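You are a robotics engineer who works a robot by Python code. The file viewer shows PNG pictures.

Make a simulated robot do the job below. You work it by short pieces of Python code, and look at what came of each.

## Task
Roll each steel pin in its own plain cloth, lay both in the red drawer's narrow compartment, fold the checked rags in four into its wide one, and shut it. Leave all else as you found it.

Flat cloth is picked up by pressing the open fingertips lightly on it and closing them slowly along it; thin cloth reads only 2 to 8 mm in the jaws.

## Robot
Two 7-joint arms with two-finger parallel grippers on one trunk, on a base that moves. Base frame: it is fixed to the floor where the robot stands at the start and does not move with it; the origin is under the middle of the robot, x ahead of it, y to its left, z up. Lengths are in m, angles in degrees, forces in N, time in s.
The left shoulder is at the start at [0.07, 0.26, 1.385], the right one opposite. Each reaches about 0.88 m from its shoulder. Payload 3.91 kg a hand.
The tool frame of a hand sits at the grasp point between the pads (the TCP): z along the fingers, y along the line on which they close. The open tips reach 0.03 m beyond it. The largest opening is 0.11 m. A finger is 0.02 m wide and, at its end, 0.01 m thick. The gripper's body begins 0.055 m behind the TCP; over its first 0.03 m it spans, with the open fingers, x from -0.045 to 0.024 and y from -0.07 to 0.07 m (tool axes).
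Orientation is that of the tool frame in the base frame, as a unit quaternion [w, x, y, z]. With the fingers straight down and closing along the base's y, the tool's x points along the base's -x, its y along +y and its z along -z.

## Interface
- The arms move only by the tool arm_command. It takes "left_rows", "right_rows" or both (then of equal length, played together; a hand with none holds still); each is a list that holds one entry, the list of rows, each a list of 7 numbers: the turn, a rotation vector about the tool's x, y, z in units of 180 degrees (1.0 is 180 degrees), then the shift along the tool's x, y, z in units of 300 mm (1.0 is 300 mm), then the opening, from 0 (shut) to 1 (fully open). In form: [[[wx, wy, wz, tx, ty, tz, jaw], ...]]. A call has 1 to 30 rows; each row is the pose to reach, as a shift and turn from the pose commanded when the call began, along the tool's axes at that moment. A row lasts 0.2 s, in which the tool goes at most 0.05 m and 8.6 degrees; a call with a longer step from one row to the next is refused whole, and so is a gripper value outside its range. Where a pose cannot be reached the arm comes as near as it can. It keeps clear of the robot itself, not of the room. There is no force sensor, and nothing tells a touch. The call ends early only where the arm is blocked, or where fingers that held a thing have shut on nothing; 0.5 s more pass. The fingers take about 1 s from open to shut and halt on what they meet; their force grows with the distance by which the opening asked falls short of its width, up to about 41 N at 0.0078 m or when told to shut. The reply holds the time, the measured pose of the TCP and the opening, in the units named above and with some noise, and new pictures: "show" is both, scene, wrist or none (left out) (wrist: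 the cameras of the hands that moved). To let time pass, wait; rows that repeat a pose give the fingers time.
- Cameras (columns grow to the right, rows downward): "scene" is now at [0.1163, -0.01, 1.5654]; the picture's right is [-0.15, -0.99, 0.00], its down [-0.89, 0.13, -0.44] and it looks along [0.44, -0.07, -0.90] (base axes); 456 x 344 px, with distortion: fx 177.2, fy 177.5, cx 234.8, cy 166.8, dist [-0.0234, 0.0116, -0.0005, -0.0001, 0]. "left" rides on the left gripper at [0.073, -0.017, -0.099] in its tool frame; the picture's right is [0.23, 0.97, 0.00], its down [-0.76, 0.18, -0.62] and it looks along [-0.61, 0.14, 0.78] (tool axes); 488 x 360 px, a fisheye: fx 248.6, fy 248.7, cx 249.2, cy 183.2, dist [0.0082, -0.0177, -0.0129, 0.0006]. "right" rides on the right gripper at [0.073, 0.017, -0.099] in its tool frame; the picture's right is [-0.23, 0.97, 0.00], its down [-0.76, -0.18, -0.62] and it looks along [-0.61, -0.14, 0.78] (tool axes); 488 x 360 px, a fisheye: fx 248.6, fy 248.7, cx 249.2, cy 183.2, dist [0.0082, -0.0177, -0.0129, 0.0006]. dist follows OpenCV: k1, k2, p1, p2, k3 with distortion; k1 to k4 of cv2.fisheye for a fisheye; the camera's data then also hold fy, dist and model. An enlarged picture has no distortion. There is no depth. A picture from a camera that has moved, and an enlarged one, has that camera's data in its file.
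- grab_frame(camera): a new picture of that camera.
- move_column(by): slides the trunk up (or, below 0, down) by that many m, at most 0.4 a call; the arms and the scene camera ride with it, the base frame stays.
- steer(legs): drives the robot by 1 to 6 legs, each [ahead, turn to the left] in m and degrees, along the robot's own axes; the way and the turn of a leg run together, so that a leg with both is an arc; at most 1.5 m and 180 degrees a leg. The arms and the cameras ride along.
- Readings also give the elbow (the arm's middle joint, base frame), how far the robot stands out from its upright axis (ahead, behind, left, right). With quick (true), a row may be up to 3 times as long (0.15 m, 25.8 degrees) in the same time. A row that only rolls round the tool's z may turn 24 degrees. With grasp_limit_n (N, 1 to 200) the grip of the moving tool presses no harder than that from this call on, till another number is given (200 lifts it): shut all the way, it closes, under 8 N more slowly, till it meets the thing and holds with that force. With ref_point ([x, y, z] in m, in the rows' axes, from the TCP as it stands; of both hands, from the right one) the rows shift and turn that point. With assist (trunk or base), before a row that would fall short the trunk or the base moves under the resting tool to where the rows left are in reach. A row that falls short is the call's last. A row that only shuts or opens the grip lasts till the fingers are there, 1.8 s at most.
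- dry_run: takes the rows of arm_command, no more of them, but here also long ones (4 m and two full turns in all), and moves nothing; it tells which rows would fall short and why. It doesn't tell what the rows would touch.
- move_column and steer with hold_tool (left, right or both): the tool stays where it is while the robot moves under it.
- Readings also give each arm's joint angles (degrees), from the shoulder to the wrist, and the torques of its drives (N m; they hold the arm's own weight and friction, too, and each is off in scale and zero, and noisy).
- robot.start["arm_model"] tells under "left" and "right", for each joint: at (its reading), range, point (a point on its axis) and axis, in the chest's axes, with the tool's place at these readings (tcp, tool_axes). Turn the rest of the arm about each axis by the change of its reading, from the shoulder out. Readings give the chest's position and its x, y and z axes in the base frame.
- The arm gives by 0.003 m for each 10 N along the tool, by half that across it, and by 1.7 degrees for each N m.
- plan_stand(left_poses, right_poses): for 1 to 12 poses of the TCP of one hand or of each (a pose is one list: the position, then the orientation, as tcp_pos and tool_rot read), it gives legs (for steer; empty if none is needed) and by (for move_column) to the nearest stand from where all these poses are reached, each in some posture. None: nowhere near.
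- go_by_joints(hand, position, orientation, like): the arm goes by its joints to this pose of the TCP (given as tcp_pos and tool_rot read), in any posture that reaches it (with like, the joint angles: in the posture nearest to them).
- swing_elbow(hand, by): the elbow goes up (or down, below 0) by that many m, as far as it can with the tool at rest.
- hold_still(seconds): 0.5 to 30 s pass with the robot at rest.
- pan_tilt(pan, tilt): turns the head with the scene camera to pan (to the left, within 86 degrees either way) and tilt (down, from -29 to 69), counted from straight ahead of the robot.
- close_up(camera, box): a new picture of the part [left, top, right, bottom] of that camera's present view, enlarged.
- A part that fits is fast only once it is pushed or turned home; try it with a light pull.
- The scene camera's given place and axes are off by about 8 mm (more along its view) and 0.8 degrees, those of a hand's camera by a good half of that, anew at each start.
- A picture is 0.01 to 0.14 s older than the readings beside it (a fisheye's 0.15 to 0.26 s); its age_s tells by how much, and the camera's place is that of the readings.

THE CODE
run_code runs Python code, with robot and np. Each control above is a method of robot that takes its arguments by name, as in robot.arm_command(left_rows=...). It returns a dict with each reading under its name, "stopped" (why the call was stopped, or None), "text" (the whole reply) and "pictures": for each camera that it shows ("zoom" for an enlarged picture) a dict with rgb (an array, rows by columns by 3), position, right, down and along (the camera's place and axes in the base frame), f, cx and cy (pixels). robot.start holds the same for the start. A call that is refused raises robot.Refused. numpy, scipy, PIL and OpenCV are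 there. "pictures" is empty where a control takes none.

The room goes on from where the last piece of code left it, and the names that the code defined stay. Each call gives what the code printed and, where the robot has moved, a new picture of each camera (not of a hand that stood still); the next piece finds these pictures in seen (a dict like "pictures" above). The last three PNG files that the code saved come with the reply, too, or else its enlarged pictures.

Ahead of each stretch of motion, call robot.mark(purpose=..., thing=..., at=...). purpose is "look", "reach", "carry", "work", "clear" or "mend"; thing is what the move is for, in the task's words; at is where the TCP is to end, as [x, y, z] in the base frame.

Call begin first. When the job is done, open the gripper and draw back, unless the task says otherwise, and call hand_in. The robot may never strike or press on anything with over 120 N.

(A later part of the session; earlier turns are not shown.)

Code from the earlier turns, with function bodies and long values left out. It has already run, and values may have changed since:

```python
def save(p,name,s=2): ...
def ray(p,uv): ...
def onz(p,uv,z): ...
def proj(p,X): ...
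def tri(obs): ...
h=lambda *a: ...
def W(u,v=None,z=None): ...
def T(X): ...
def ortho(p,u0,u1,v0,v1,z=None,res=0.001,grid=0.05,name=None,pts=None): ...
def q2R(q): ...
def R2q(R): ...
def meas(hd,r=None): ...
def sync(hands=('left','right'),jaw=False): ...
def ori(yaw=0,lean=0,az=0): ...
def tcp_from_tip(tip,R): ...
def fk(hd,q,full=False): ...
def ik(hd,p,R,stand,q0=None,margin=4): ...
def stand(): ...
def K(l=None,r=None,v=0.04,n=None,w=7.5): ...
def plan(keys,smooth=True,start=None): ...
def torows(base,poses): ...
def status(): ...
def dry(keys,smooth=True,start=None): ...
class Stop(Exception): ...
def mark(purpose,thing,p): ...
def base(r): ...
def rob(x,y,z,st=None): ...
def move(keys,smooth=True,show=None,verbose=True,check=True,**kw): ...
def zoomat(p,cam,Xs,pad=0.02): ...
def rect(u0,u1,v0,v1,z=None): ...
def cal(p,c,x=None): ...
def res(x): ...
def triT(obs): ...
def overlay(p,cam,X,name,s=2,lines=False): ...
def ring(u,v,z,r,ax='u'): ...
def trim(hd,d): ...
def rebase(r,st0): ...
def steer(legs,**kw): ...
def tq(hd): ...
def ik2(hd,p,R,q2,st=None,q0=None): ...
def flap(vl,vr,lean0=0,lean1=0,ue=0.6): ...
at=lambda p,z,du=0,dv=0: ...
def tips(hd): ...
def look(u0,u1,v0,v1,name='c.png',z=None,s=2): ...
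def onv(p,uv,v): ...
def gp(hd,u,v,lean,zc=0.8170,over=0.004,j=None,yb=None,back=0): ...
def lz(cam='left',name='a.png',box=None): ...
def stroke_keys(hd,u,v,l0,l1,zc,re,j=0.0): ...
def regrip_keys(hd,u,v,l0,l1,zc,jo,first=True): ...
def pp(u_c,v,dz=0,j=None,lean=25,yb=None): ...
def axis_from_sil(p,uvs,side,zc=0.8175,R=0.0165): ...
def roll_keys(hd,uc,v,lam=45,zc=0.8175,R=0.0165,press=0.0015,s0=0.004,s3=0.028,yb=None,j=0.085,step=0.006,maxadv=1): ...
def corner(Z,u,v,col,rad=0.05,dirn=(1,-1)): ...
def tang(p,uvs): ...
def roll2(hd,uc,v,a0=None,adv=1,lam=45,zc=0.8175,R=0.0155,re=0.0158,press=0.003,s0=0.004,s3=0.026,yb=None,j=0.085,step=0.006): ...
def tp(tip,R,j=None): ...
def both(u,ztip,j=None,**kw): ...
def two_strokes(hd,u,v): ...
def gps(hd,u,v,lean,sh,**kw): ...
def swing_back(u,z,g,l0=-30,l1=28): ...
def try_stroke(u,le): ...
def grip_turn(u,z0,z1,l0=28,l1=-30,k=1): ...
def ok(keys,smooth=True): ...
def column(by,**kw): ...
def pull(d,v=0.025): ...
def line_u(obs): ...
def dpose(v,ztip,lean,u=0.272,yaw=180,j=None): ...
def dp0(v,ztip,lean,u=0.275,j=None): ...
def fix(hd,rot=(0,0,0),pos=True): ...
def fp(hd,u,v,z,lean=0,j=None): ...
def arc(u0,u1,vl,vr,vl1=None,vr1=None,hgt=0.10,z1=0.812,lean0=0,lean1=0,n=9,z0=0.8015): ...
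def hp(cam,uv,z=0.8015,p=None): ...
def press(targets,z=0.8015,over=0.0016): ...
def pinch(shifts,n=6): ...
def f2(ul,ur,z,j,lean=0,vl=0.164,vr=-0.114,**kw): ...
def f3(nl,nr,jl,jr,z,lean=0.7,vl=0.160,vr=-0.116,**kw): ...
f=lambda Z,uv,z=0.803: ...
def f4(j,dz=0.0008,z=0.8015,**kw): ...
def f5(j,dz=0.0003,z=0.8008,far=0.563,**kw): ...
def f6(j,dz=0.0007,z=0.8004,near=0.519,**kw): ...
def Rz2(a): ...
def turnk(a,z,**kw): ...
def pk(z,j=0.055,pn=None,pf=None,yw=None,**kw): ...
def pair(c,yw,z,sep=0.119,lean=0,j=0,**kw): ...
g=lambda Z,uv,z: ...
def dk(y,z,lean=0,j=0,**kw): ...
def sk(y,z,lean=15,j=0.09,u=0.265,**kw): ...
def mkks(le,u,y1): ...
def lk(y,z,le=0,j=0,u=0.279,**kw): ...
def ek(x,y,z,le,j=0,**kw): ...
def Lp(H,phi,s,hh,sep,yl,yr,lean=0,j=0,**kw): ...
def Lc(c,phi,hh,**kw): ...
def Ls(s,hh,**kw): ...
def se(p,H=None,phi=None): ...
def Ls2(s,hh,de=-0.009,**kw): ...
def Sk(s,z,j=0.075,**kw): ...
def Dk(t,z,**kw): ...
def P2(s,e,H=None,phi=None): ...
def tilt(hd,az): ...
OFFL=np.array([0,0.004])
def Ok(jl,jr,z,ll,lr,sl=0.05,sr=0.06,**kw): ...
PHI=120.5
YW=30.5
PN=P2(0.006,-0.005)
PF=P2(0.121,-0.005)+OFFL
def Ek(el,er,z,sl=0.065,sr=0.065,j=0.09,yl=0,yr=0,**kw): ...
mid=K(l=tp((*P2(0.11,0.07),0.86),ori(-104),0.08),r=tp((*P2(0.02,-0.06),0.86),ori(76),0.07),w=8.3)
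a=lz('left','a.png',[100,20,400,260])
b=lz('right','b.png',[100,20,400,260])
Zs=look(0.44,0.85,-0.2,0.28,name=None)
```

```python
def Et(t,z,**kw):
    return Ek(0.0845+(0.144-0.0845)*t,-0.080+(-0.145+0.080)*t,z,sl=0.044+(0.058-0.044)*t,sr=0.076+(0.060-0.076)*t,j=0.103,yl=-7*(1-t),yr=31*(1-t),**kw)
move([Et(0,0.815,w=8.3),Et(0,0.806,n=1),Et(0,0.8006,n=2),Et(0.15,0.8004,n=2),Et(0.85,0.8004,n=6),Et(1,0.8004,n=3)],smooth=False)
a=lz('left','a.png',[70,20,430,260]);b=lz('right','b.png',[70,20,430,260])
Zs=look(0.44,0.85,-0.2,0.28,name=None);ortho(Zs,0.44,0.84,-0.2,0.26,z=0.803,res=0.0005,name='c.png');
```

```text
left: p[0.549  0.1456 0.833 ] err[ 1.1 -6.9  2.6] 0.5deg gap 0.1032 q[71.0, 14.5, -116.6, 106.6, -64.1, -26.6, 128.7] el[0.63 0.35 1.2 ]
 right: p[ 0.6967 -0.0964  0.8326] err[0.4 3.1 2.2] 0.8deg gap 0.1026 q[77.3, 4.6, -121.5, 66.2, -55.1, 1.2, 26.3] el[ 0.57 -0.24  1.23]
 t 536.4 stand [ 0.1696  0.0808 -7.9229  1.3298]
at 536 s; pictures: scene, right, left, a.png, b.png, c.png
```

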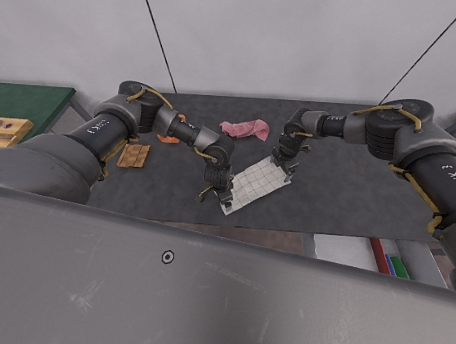

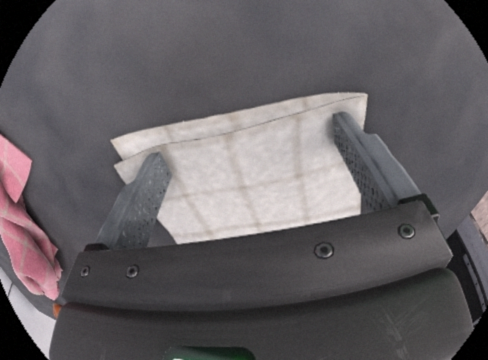

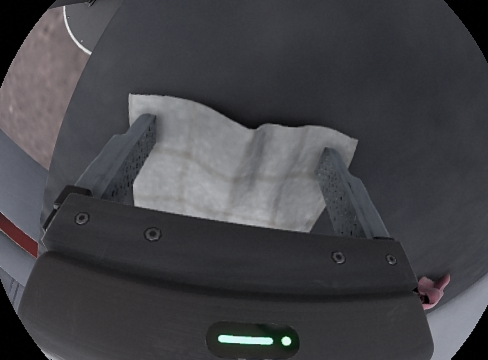

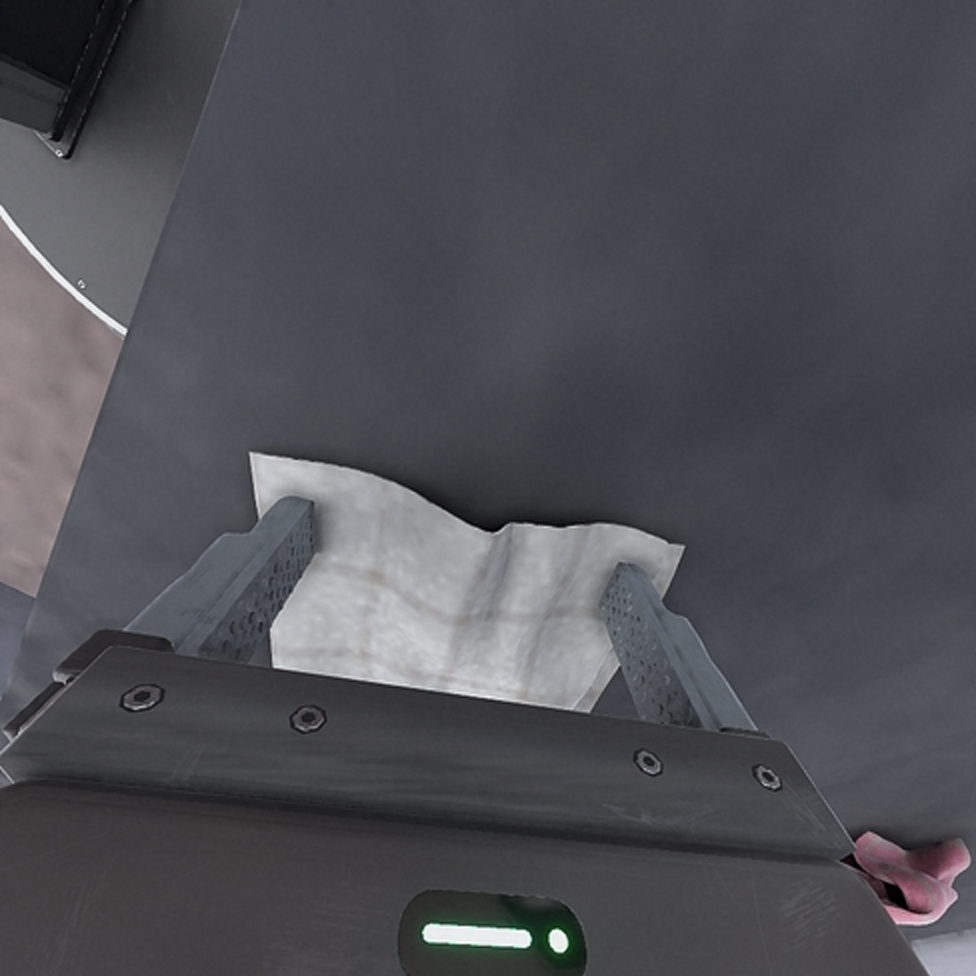

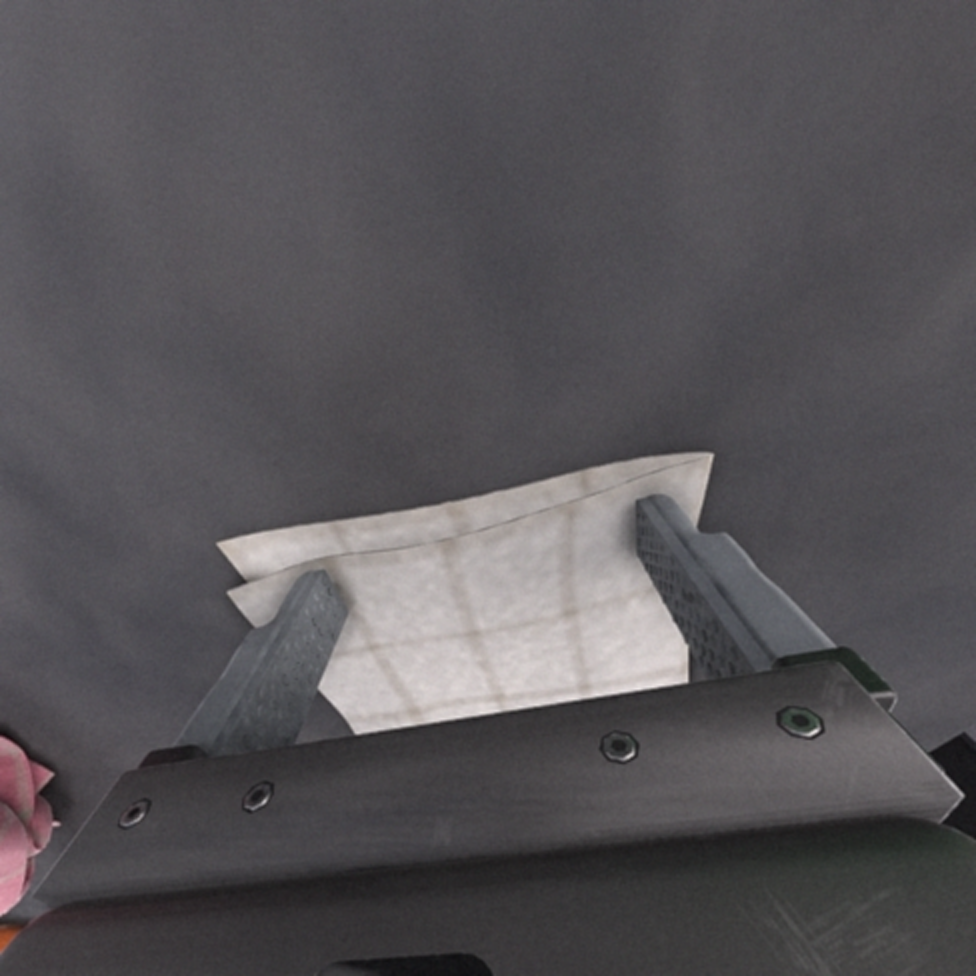

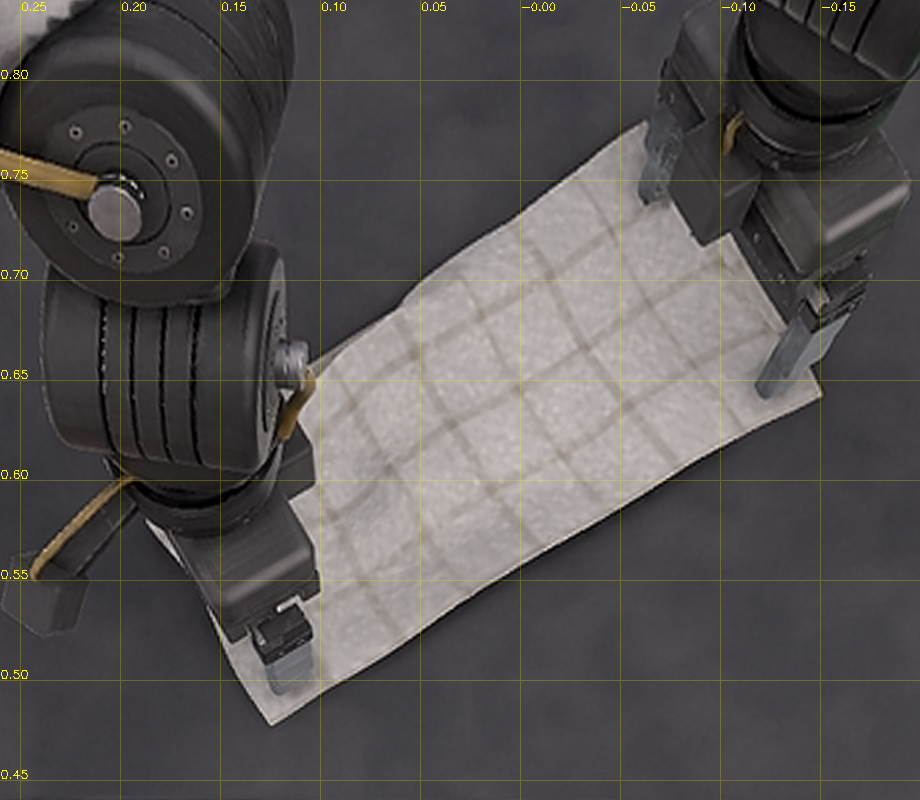

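```python
move([K(l=Ek(0.144,0,0.8006,sl=0.0615,j=0.11)['left'],n=2),Ek(0.143,-0.144,0.83,sl=0.0615,sr=0.06,j=0.103,n=2)],smooth=False,verbose=False)
HH=np.array([0.5595,-0.013]);PHI=120.9;YW=30.9
PN=P2(0.010,-0.012);PF=P2(0.124,-0.014)+OFFL
mark('reach','white checked rag',(*PN,0.832))
mid=K(l=tp((*P2(0.11,0.075),0.84),ori(-104),0.085),r=tp((*P2(0.025,-0.08),0.84),ori(76),0.085),w=8.3)
move([mid,pk(0.818,j=0.07,w=8.3)])
a=lz('left','a.png',[60,20,440,260]);b=lz('right','b.png',[60,20,440,260])
```

```text
left: p[0.6746 0.0391 0.8473] err[ 1.5 -3.6 -0.7] 0.5deg gap 0.0688 q[69.6, 0.6, -101.1, 67.1, -71.4, -14.1, 15.1] el[0.62 0.25 1.19]
 right: p[ 0.5748 -0.0181  0.8464] err[ 0.6  0.1 -1.6] 0.3deg gap 0.0694 q[69.1, 5.3, -106.0, 91.2, -72.2, -21.1, 136.6] el[ 0.55 -0.24  1.18]
 t 542.2 stand [ 0.1713  0.0808 -7.9157  1.3291]
at 542 s; pictures: scene, right, left, a.png, b.png
```

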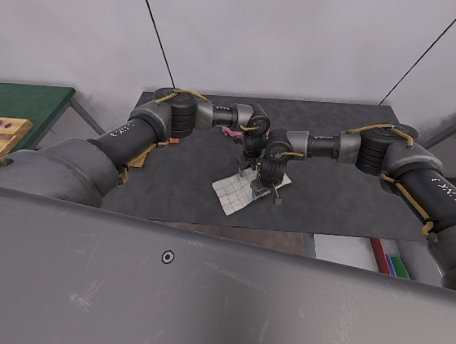

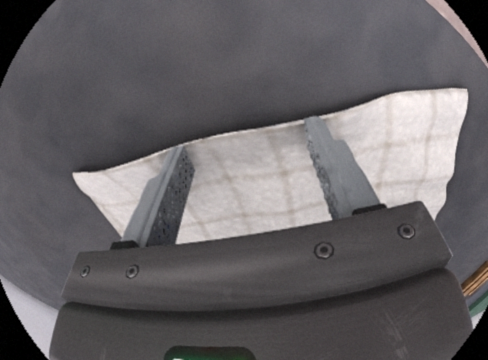

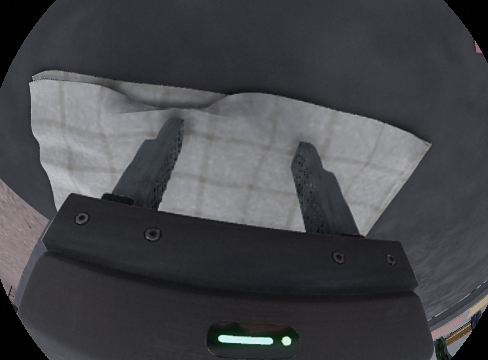

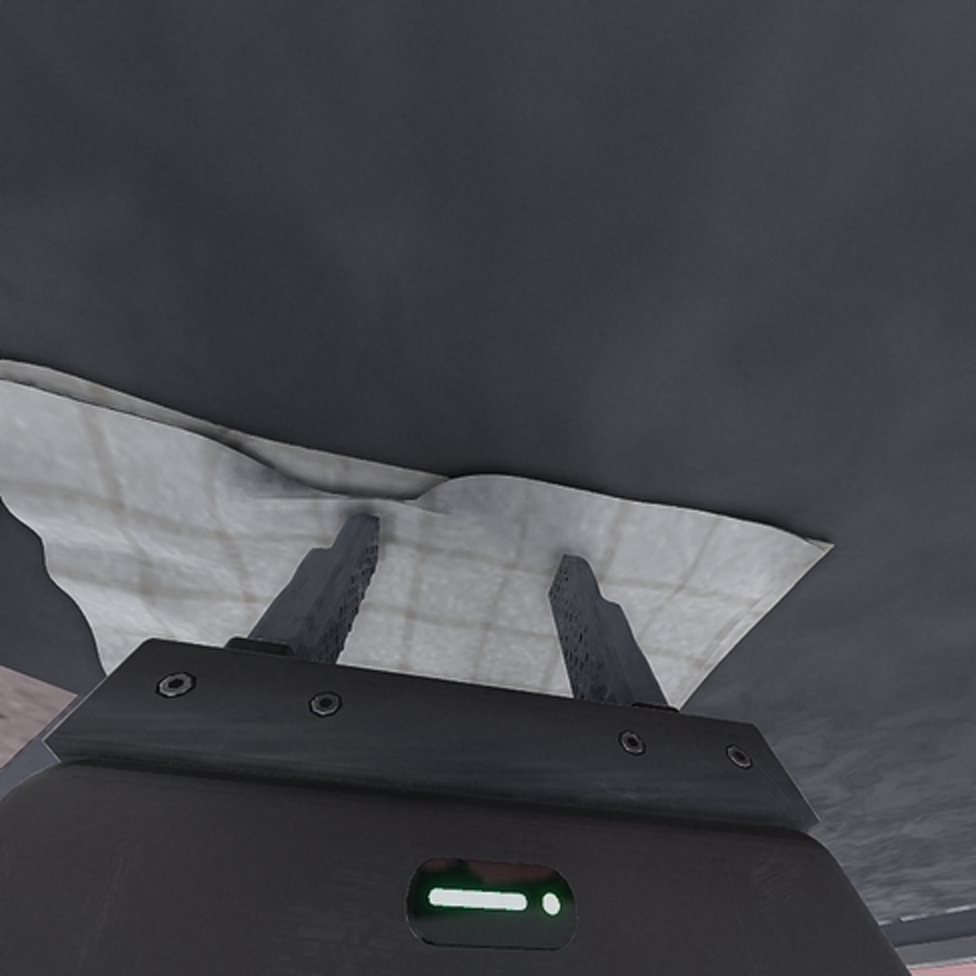

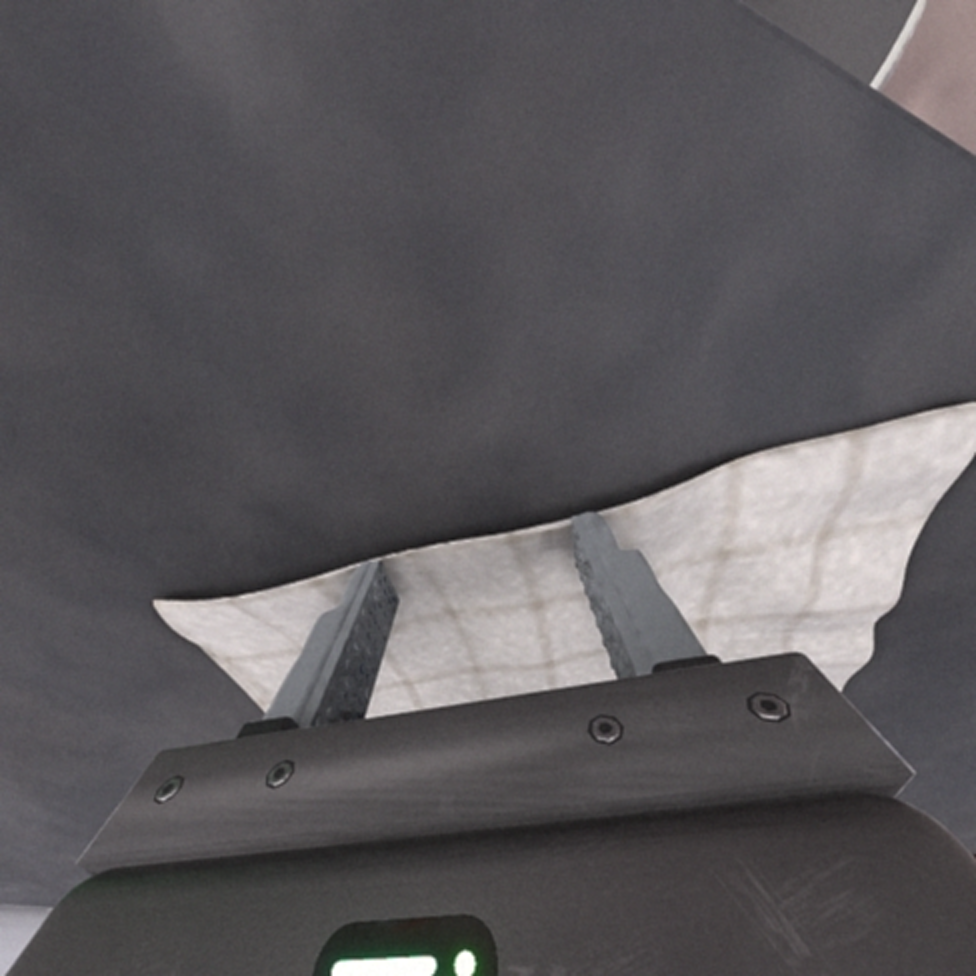

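```python
for nm,Z,uv,z in [('stripe',a,(424,545),.803),('stripe',a,(410,640),.803),('botstripe',a,(345,468),.802),('tophem',a,(380,499),.812),('tophem',a,(575,487),.803),('bothem',a,(380,464),.802),('Rc',a,(834,545),.802),('stripe',b,(520,540),.806),('stripe',b,(545,640),.803),('crease',b,(410,548),.806),('crease',b,(560,520),.806),('Rc',b,(153,600),.804)]:
    print(nm,se(g(Z,uv,z)))
print(se(meas('left')[0]),se(meas('right')[0]))
```

```text
stripe [0.12  0.006]
stripe [0.065 0.007]
botstripe [0.144 0.04 ]
tophem [0.14  0.025]
tophem [ 0.157 -0.046]
bothem [0.148 0.027]
Rc [ 0.157 -0.165]
stripe [0.011 0.002]
stripe [0.069 0.005]
crease [ 0.004 -0.041]
crease [0.006 0.019]
Rc [ 0.002 -0.162]
[ 0.125 -0.014] [ 0.011 -0.012]
at 542 s; pictures: none, as the robot has not moved
```

```python
PN=P2(0.016,-0.009);PF=P2(0.130,-0.010)+OFFL
move([pk(0.811,j=0.07,n=1)],verbose=False)
press({'left':PF,'right':PN},z=0.8028,over=0.0024)
pinch({'left':(0,0,0),'right':(0,0,0)},n=12)
a=lz('left','a.png',[160,50,340,200]);b=lz('right','b.png',[160,50,340,200])
```

```text
give {'left': 3.0, 'right': 1.6}
gap {'left': 0.0059, 'right': 0.009}
at 554 s; pictures: scene, right, left, a.png, b.png
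```

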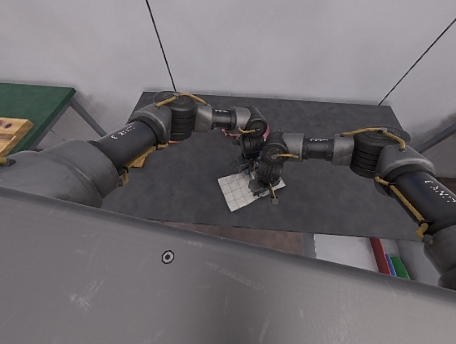

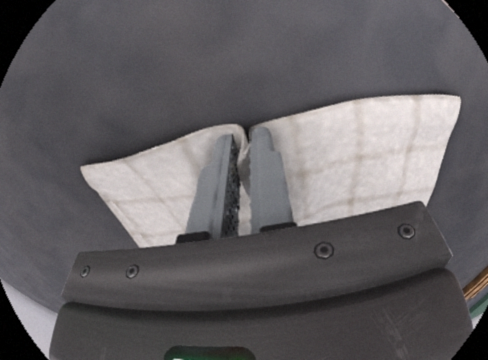

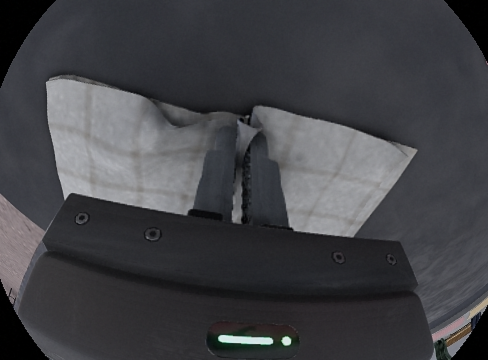

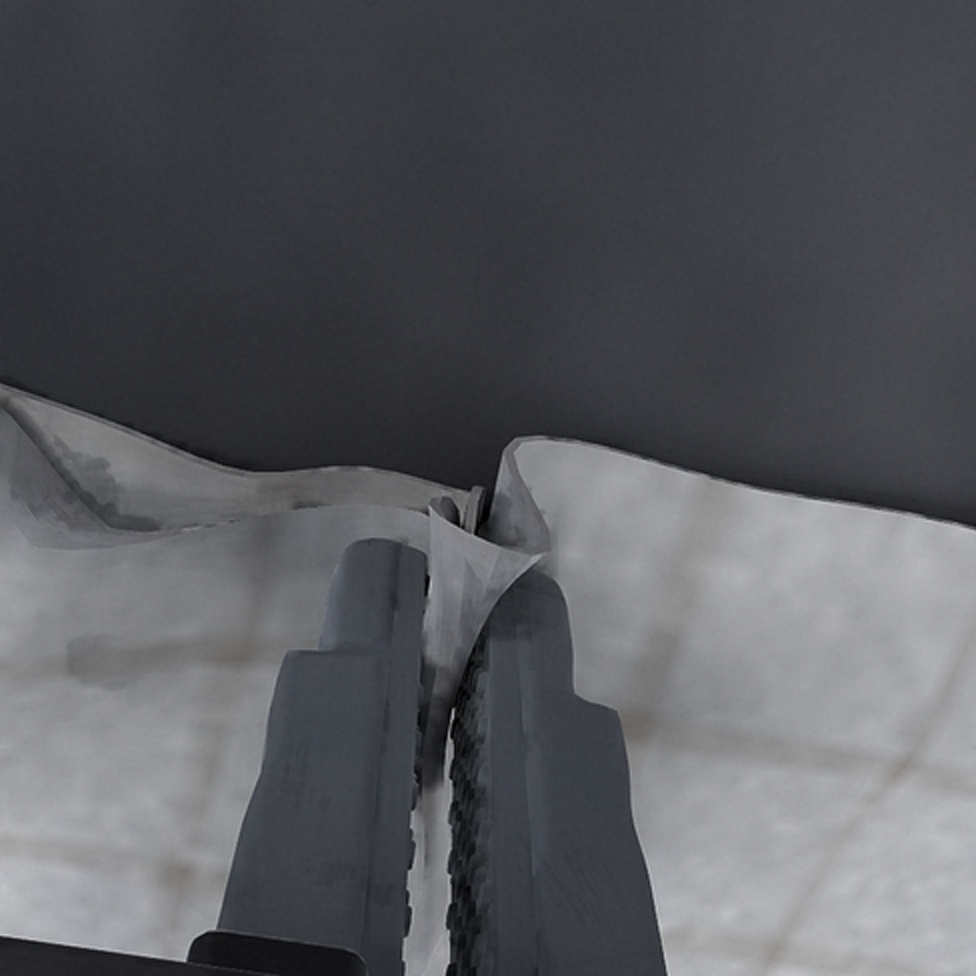

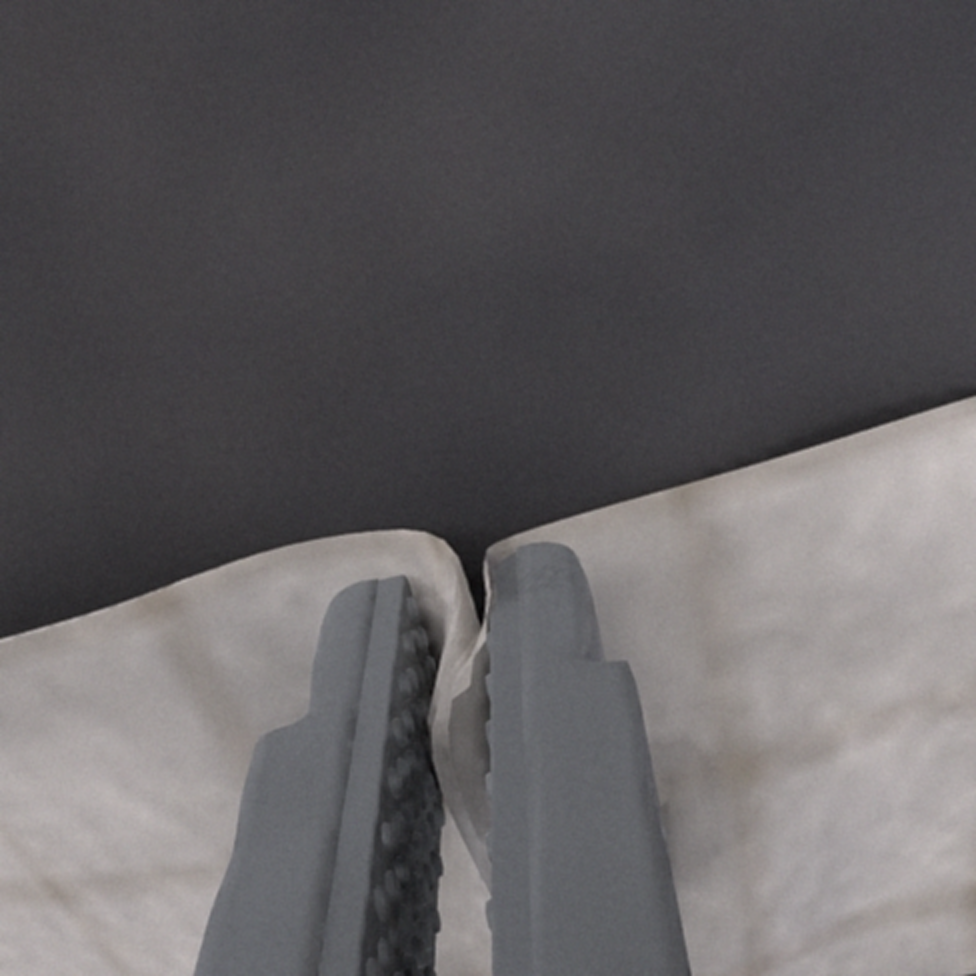

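```python
mark('work','white checked rag',(*PN,1.02))
move([pk(0.832,j=0,n=3)])
a=lz('left','a.png',[130,30,370,220]);b=lz('right','b.png',[130,30,370,220])
```

```text
left: p[0.6769 0.0454 0.8618] err[ 0.7 -3.7 -0.2] 0.3deg gap 0.004 q[70.7, 2.1, -100.1, 70.0, -73.1, -14.2, 16.3] el[0.63 0.26 1.2 ]
 right: p[ 0.5791 -0.0125  0.8609] err[ 1.2 -0.  -1.1] 0.3deg gap 0.0037 q[72.6, 3.9, -108.7, 92.4, -70.7, -18.0, 139.5] el[ 0.56 -0.23  1.21]
 t 555.1 stand [ 0.1715  0.0802 -7.9174  1.3297]
at 555 s; pictures: scene, right, left, a.png, b.png
```

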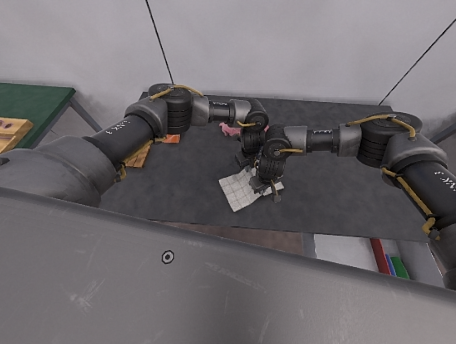

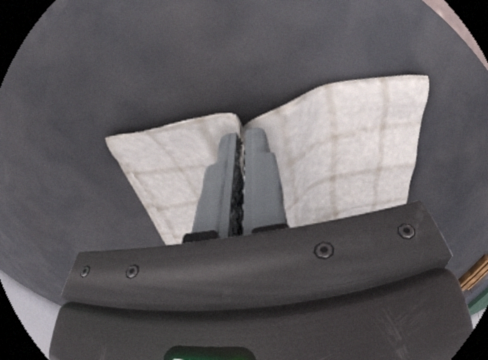

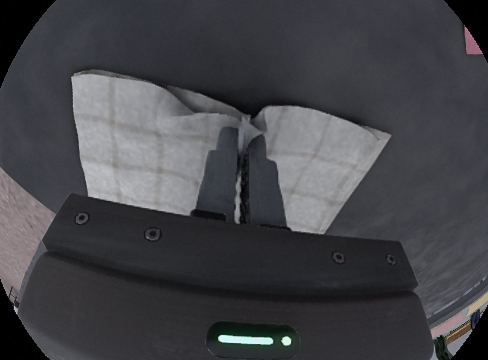

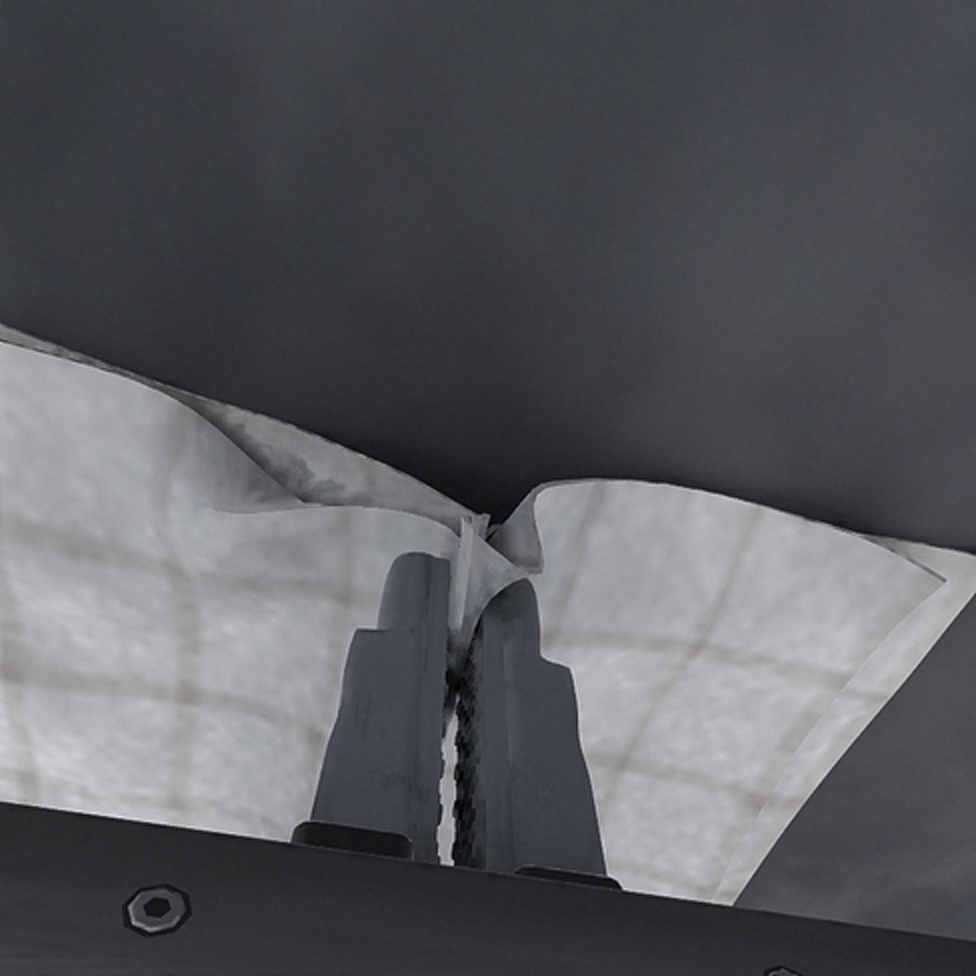

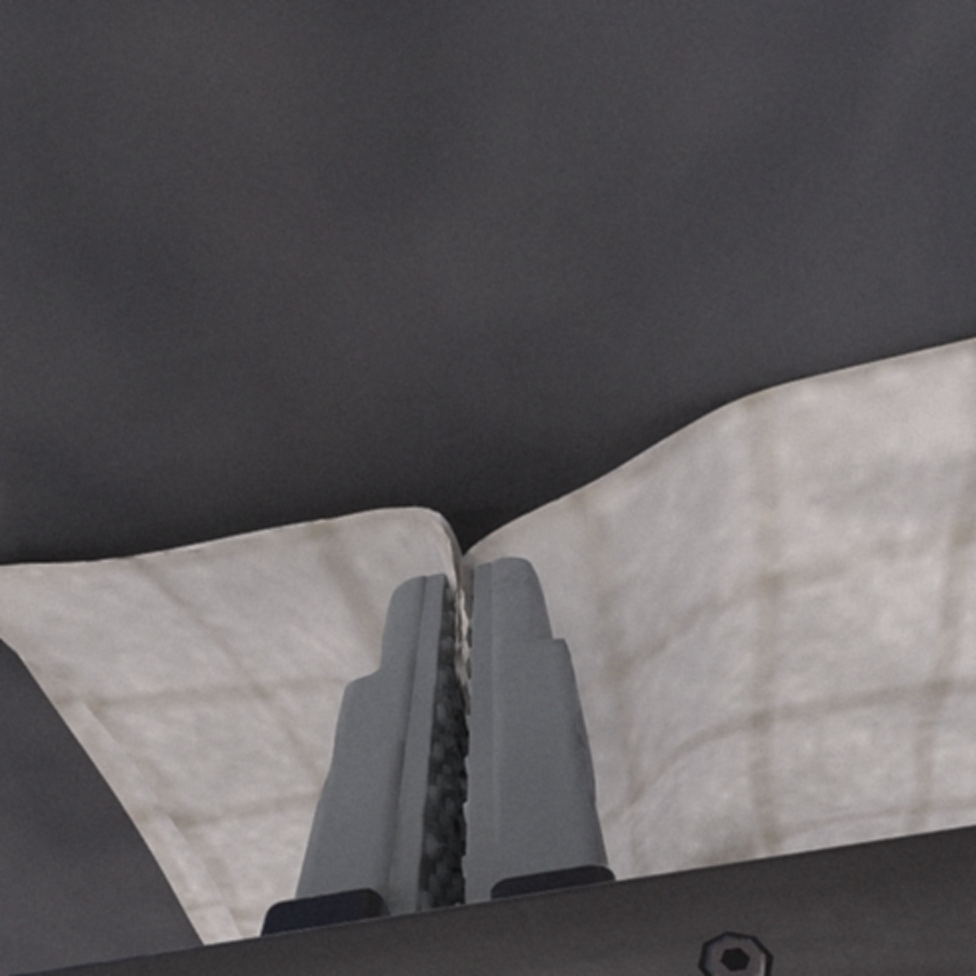

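```python
SEP2=float(np.linalg.norm(PF-PN));print(SEP2)
c0=(PF+PN)/2;yw0=float(np.degrees(np.arctan2(*(PF-PN)[::-1])));print(yw0)
mark('carry','white checked rag',(0.21,-0.36,0.70))
c1=rob(0.55,0.0,0)
move([pair(c0,yw0,0.90,sep=SEP2),pair(c0+[0.012,0],40,0.96,sep=SEP2),pair(c1,72,0.985,sep=SEP2)],verbose=False)
r=steer([[0,-72]])
Zs=look(0.05,0.5,-0.75,-0.2,z=0.7)
zl=lz('left','a.png',[120,10,380,230]);zr=lz('right','b.png',[120,10,380,230])
```

```text
0.1160796498212811
32.10062741997344
 left: p[ 0.3213 -0.4642  1.0142] err[-2.2 -2.5 -0.9] 0.5deg gap 0.004 q[95.6, 3.0, -112.1, 77.2, -69.5, 10.3, 65.2] el[ 0.5  -0.32  1.35]
 right: p[ 0.2077 -0.4629  1.0136] err[ 0.2 -1.8 -1.5] 0.4deg gap 0.0031 q[98.2, 3.8, -116.0, 84.3, -65.2, 10.9, 90.9] el[-0.01 -0.4   1.37]
 t 561.4 stand [  0.1723   0.0804 -80.2131   1.3283]
at 562 s; pictures: scene, right, left, c.png, a.png, b.png
```

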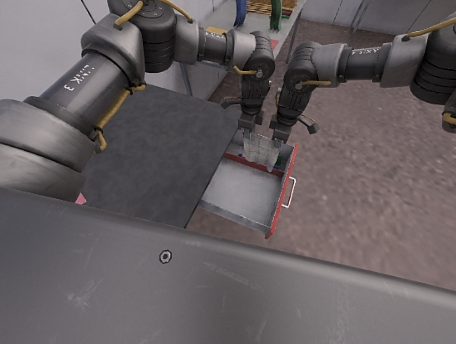

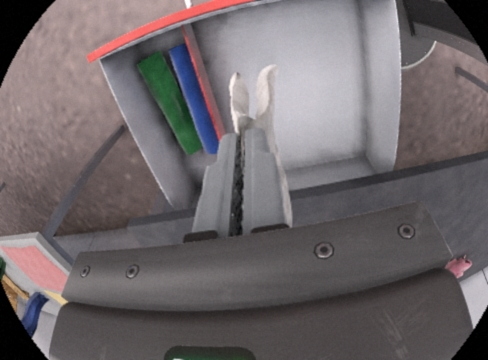

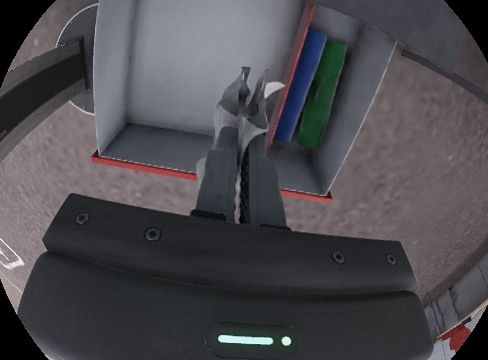

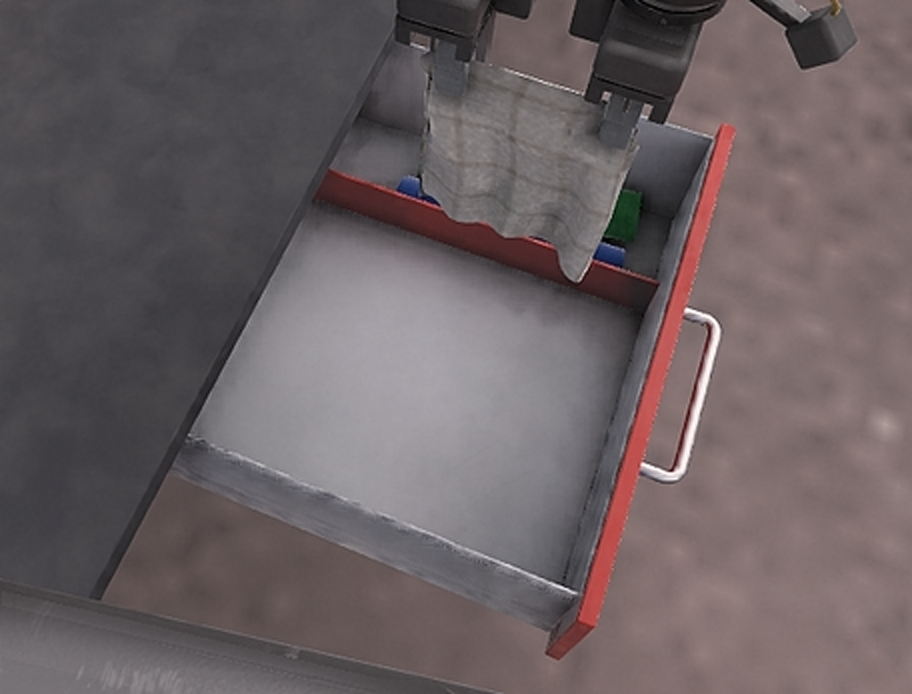

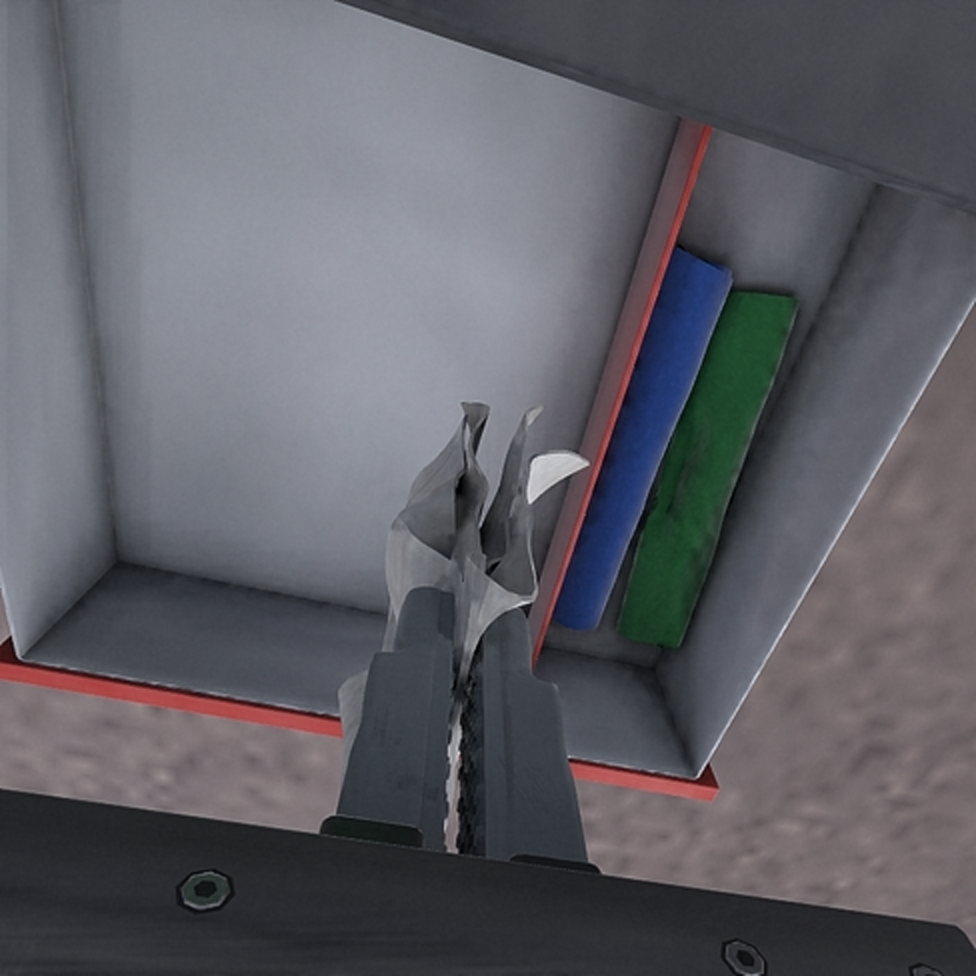

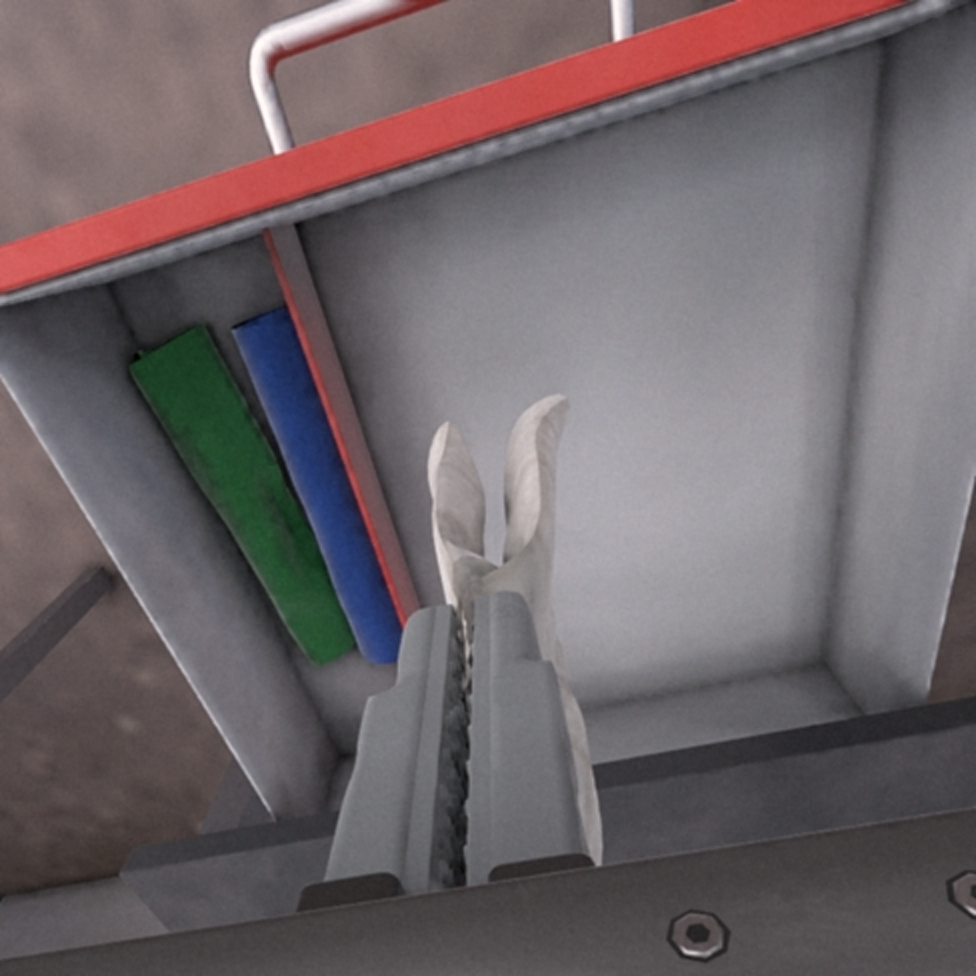

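```python
UC=0.269
def dk(y,z,lean=0,j=0,**kw): return pair((UC,y),0,z,sep=SEP2,lean=lean,j=j,**kw)
move([dk(-0.505,0.88,4),dk(-0.522,0.795,8,v=0.03),dk(-0.50,0.76,8,n=2),dk(-0.46,0.735,8,n=2),dk(-0.42,0.71,8,n=2),dk(-0.385,0.686,8,n=2),dk(-0.352,0.665,8,n=2)])
Zs=look(0.1,0.45,-0.6,-0.22,z=0.66)
zl=lz('left','a.png',[150,30,430,250]);zr=lz('right','b.png',[70,30,350,250])
```

```text
left: p[ 0.3219 -0.3506  0.6935] err[-5.1 -2.8 -1.2] 0.8deg gap 0.004 q[59.2, 3.0, -124.3, 66.5, -41.0, -21.9, 55.9] el[ 0.49 -0.26  1.12]
 right: p[ 0.2109 -0.3479  0.694 ] err[-0.  -0.1 -0.7] 0.4deg gap 0.0031 q[58.3, -4.6, -125.6, 63.0, -46.6, -22.4, 81.4] el[ 0.03 -0.33  1.12]
 t 566.7 stand [  0.1713   0.0801 -80.1765   1.3286]
at 567 s; pictures: scene, right, left, c.png, a.png, b.png
```

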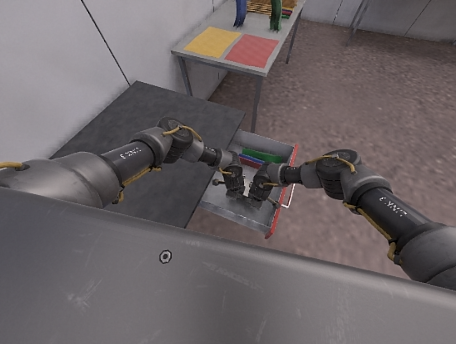

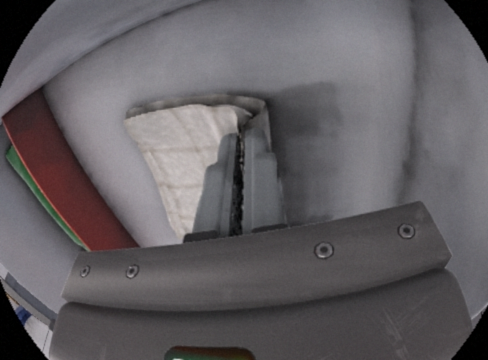

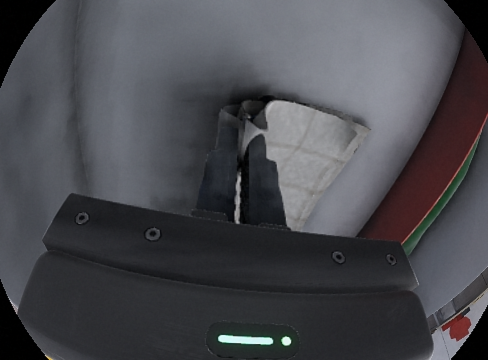

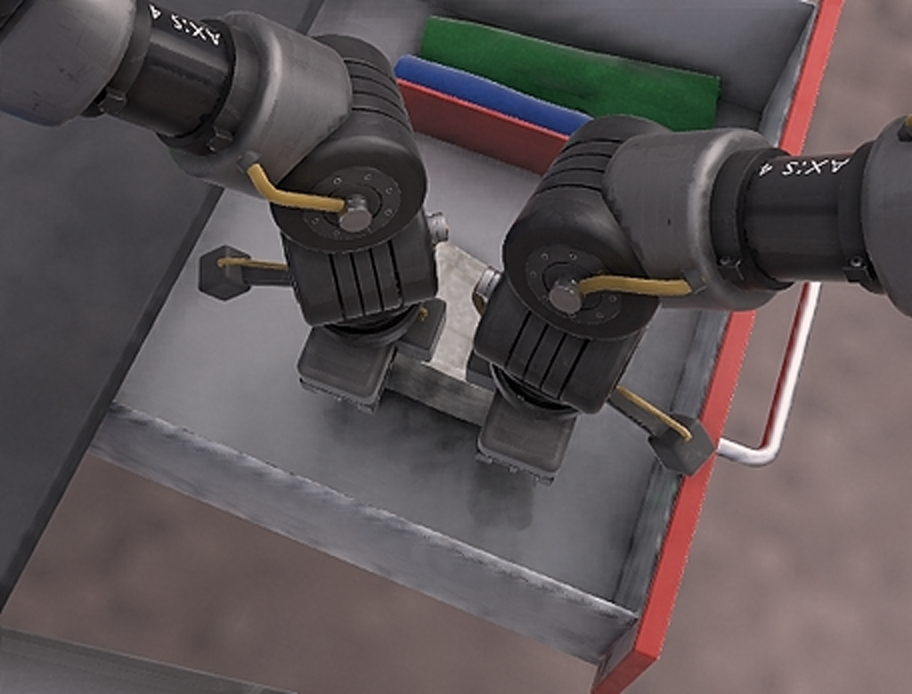

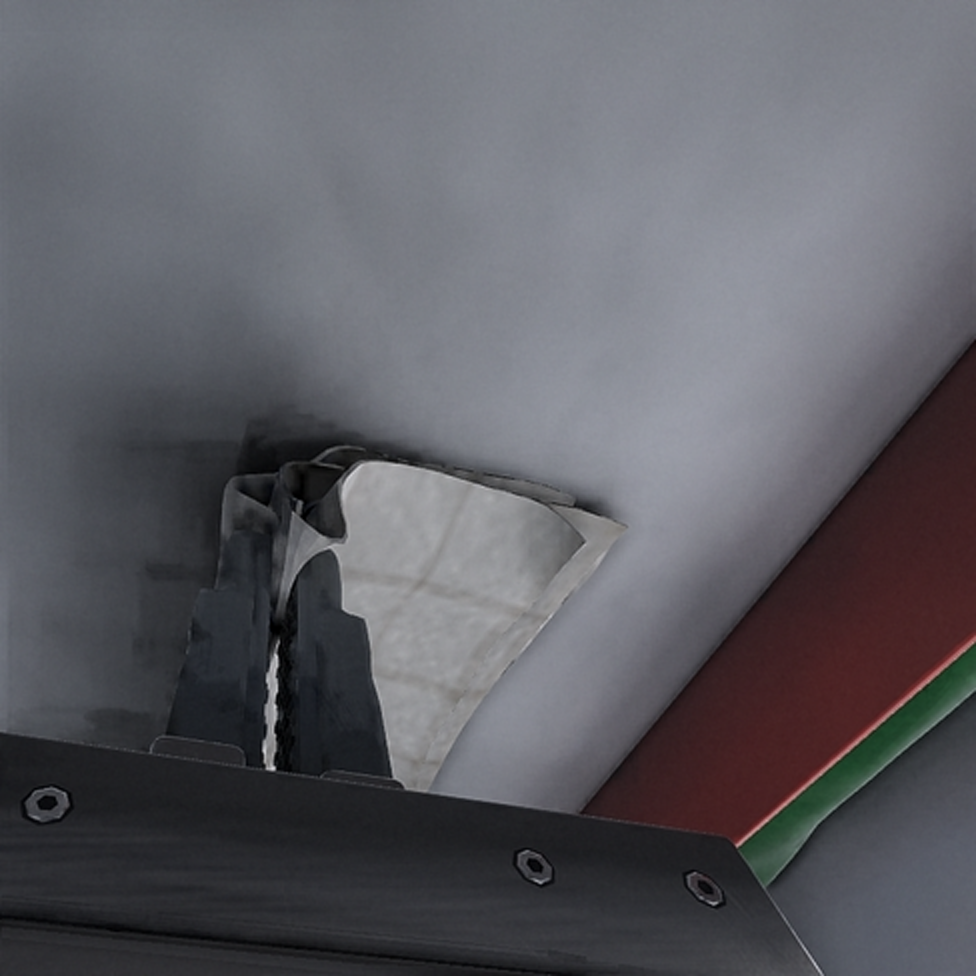

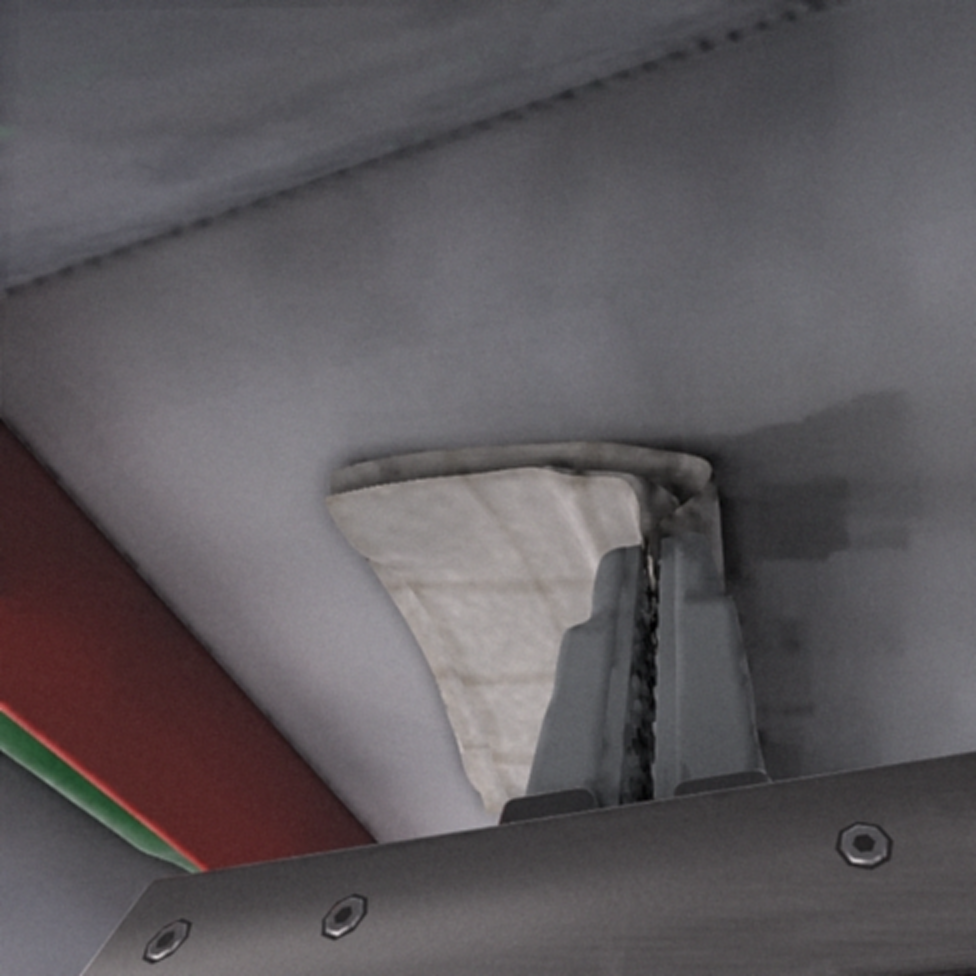

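```python
move([dk(-0.346,0.663,7,n=1),dk(-0.334,0.663,5,j=0.024,n=4),dk(-0.324,0.667,2,j=0.03,n=2)],smooth=False,verbose=False)
mark('clear','white checked rag',(0.16,-0.36,0.93))
move([dk(-0.318,0.70,0,j=0.035,n=2),dk(-0.33,0.79,0,j=0.04),pair((0.265,-0.36),0,0.885,sep=0.2,j=0.045)])
Z1=look(0.15,0.38,-0.48,-0.24,z=0.64,name=None);ortho(Z1,0.14,0.40,-0.52,-0.24,z=0.633,res=0.0004,name='c.png');
a=lz('left','a.png',[195,60,335,180]);b=lz('right','b.png',[165,50,305,170])
```

```text
left: p[ 0.3601 -0.3624  0.9139] err[-4.9 -2.4 -1.1] 0.4deg gap 0.045 q[83.6, 13.9, -112.3, 97.9, -66.9, -9.3, 73.7] el[ 0.56 -0.3   1.27]
 right: p[ 0.1641 -0.3618  0.914 ] err[-0.9 -1.8 -1. ] 0.6deg gap 0.0453 q[81.3, 11.0, -109.6, 102.1, -70.5, -12.3, 100.0] el[-0.05 -0.41  1.26]
 t 571.4 stand [  0.1713   0.0802 -80.1765   1.3281]
at 571 s; pictures: scene, right, left, c.png, a.png, b.png
```

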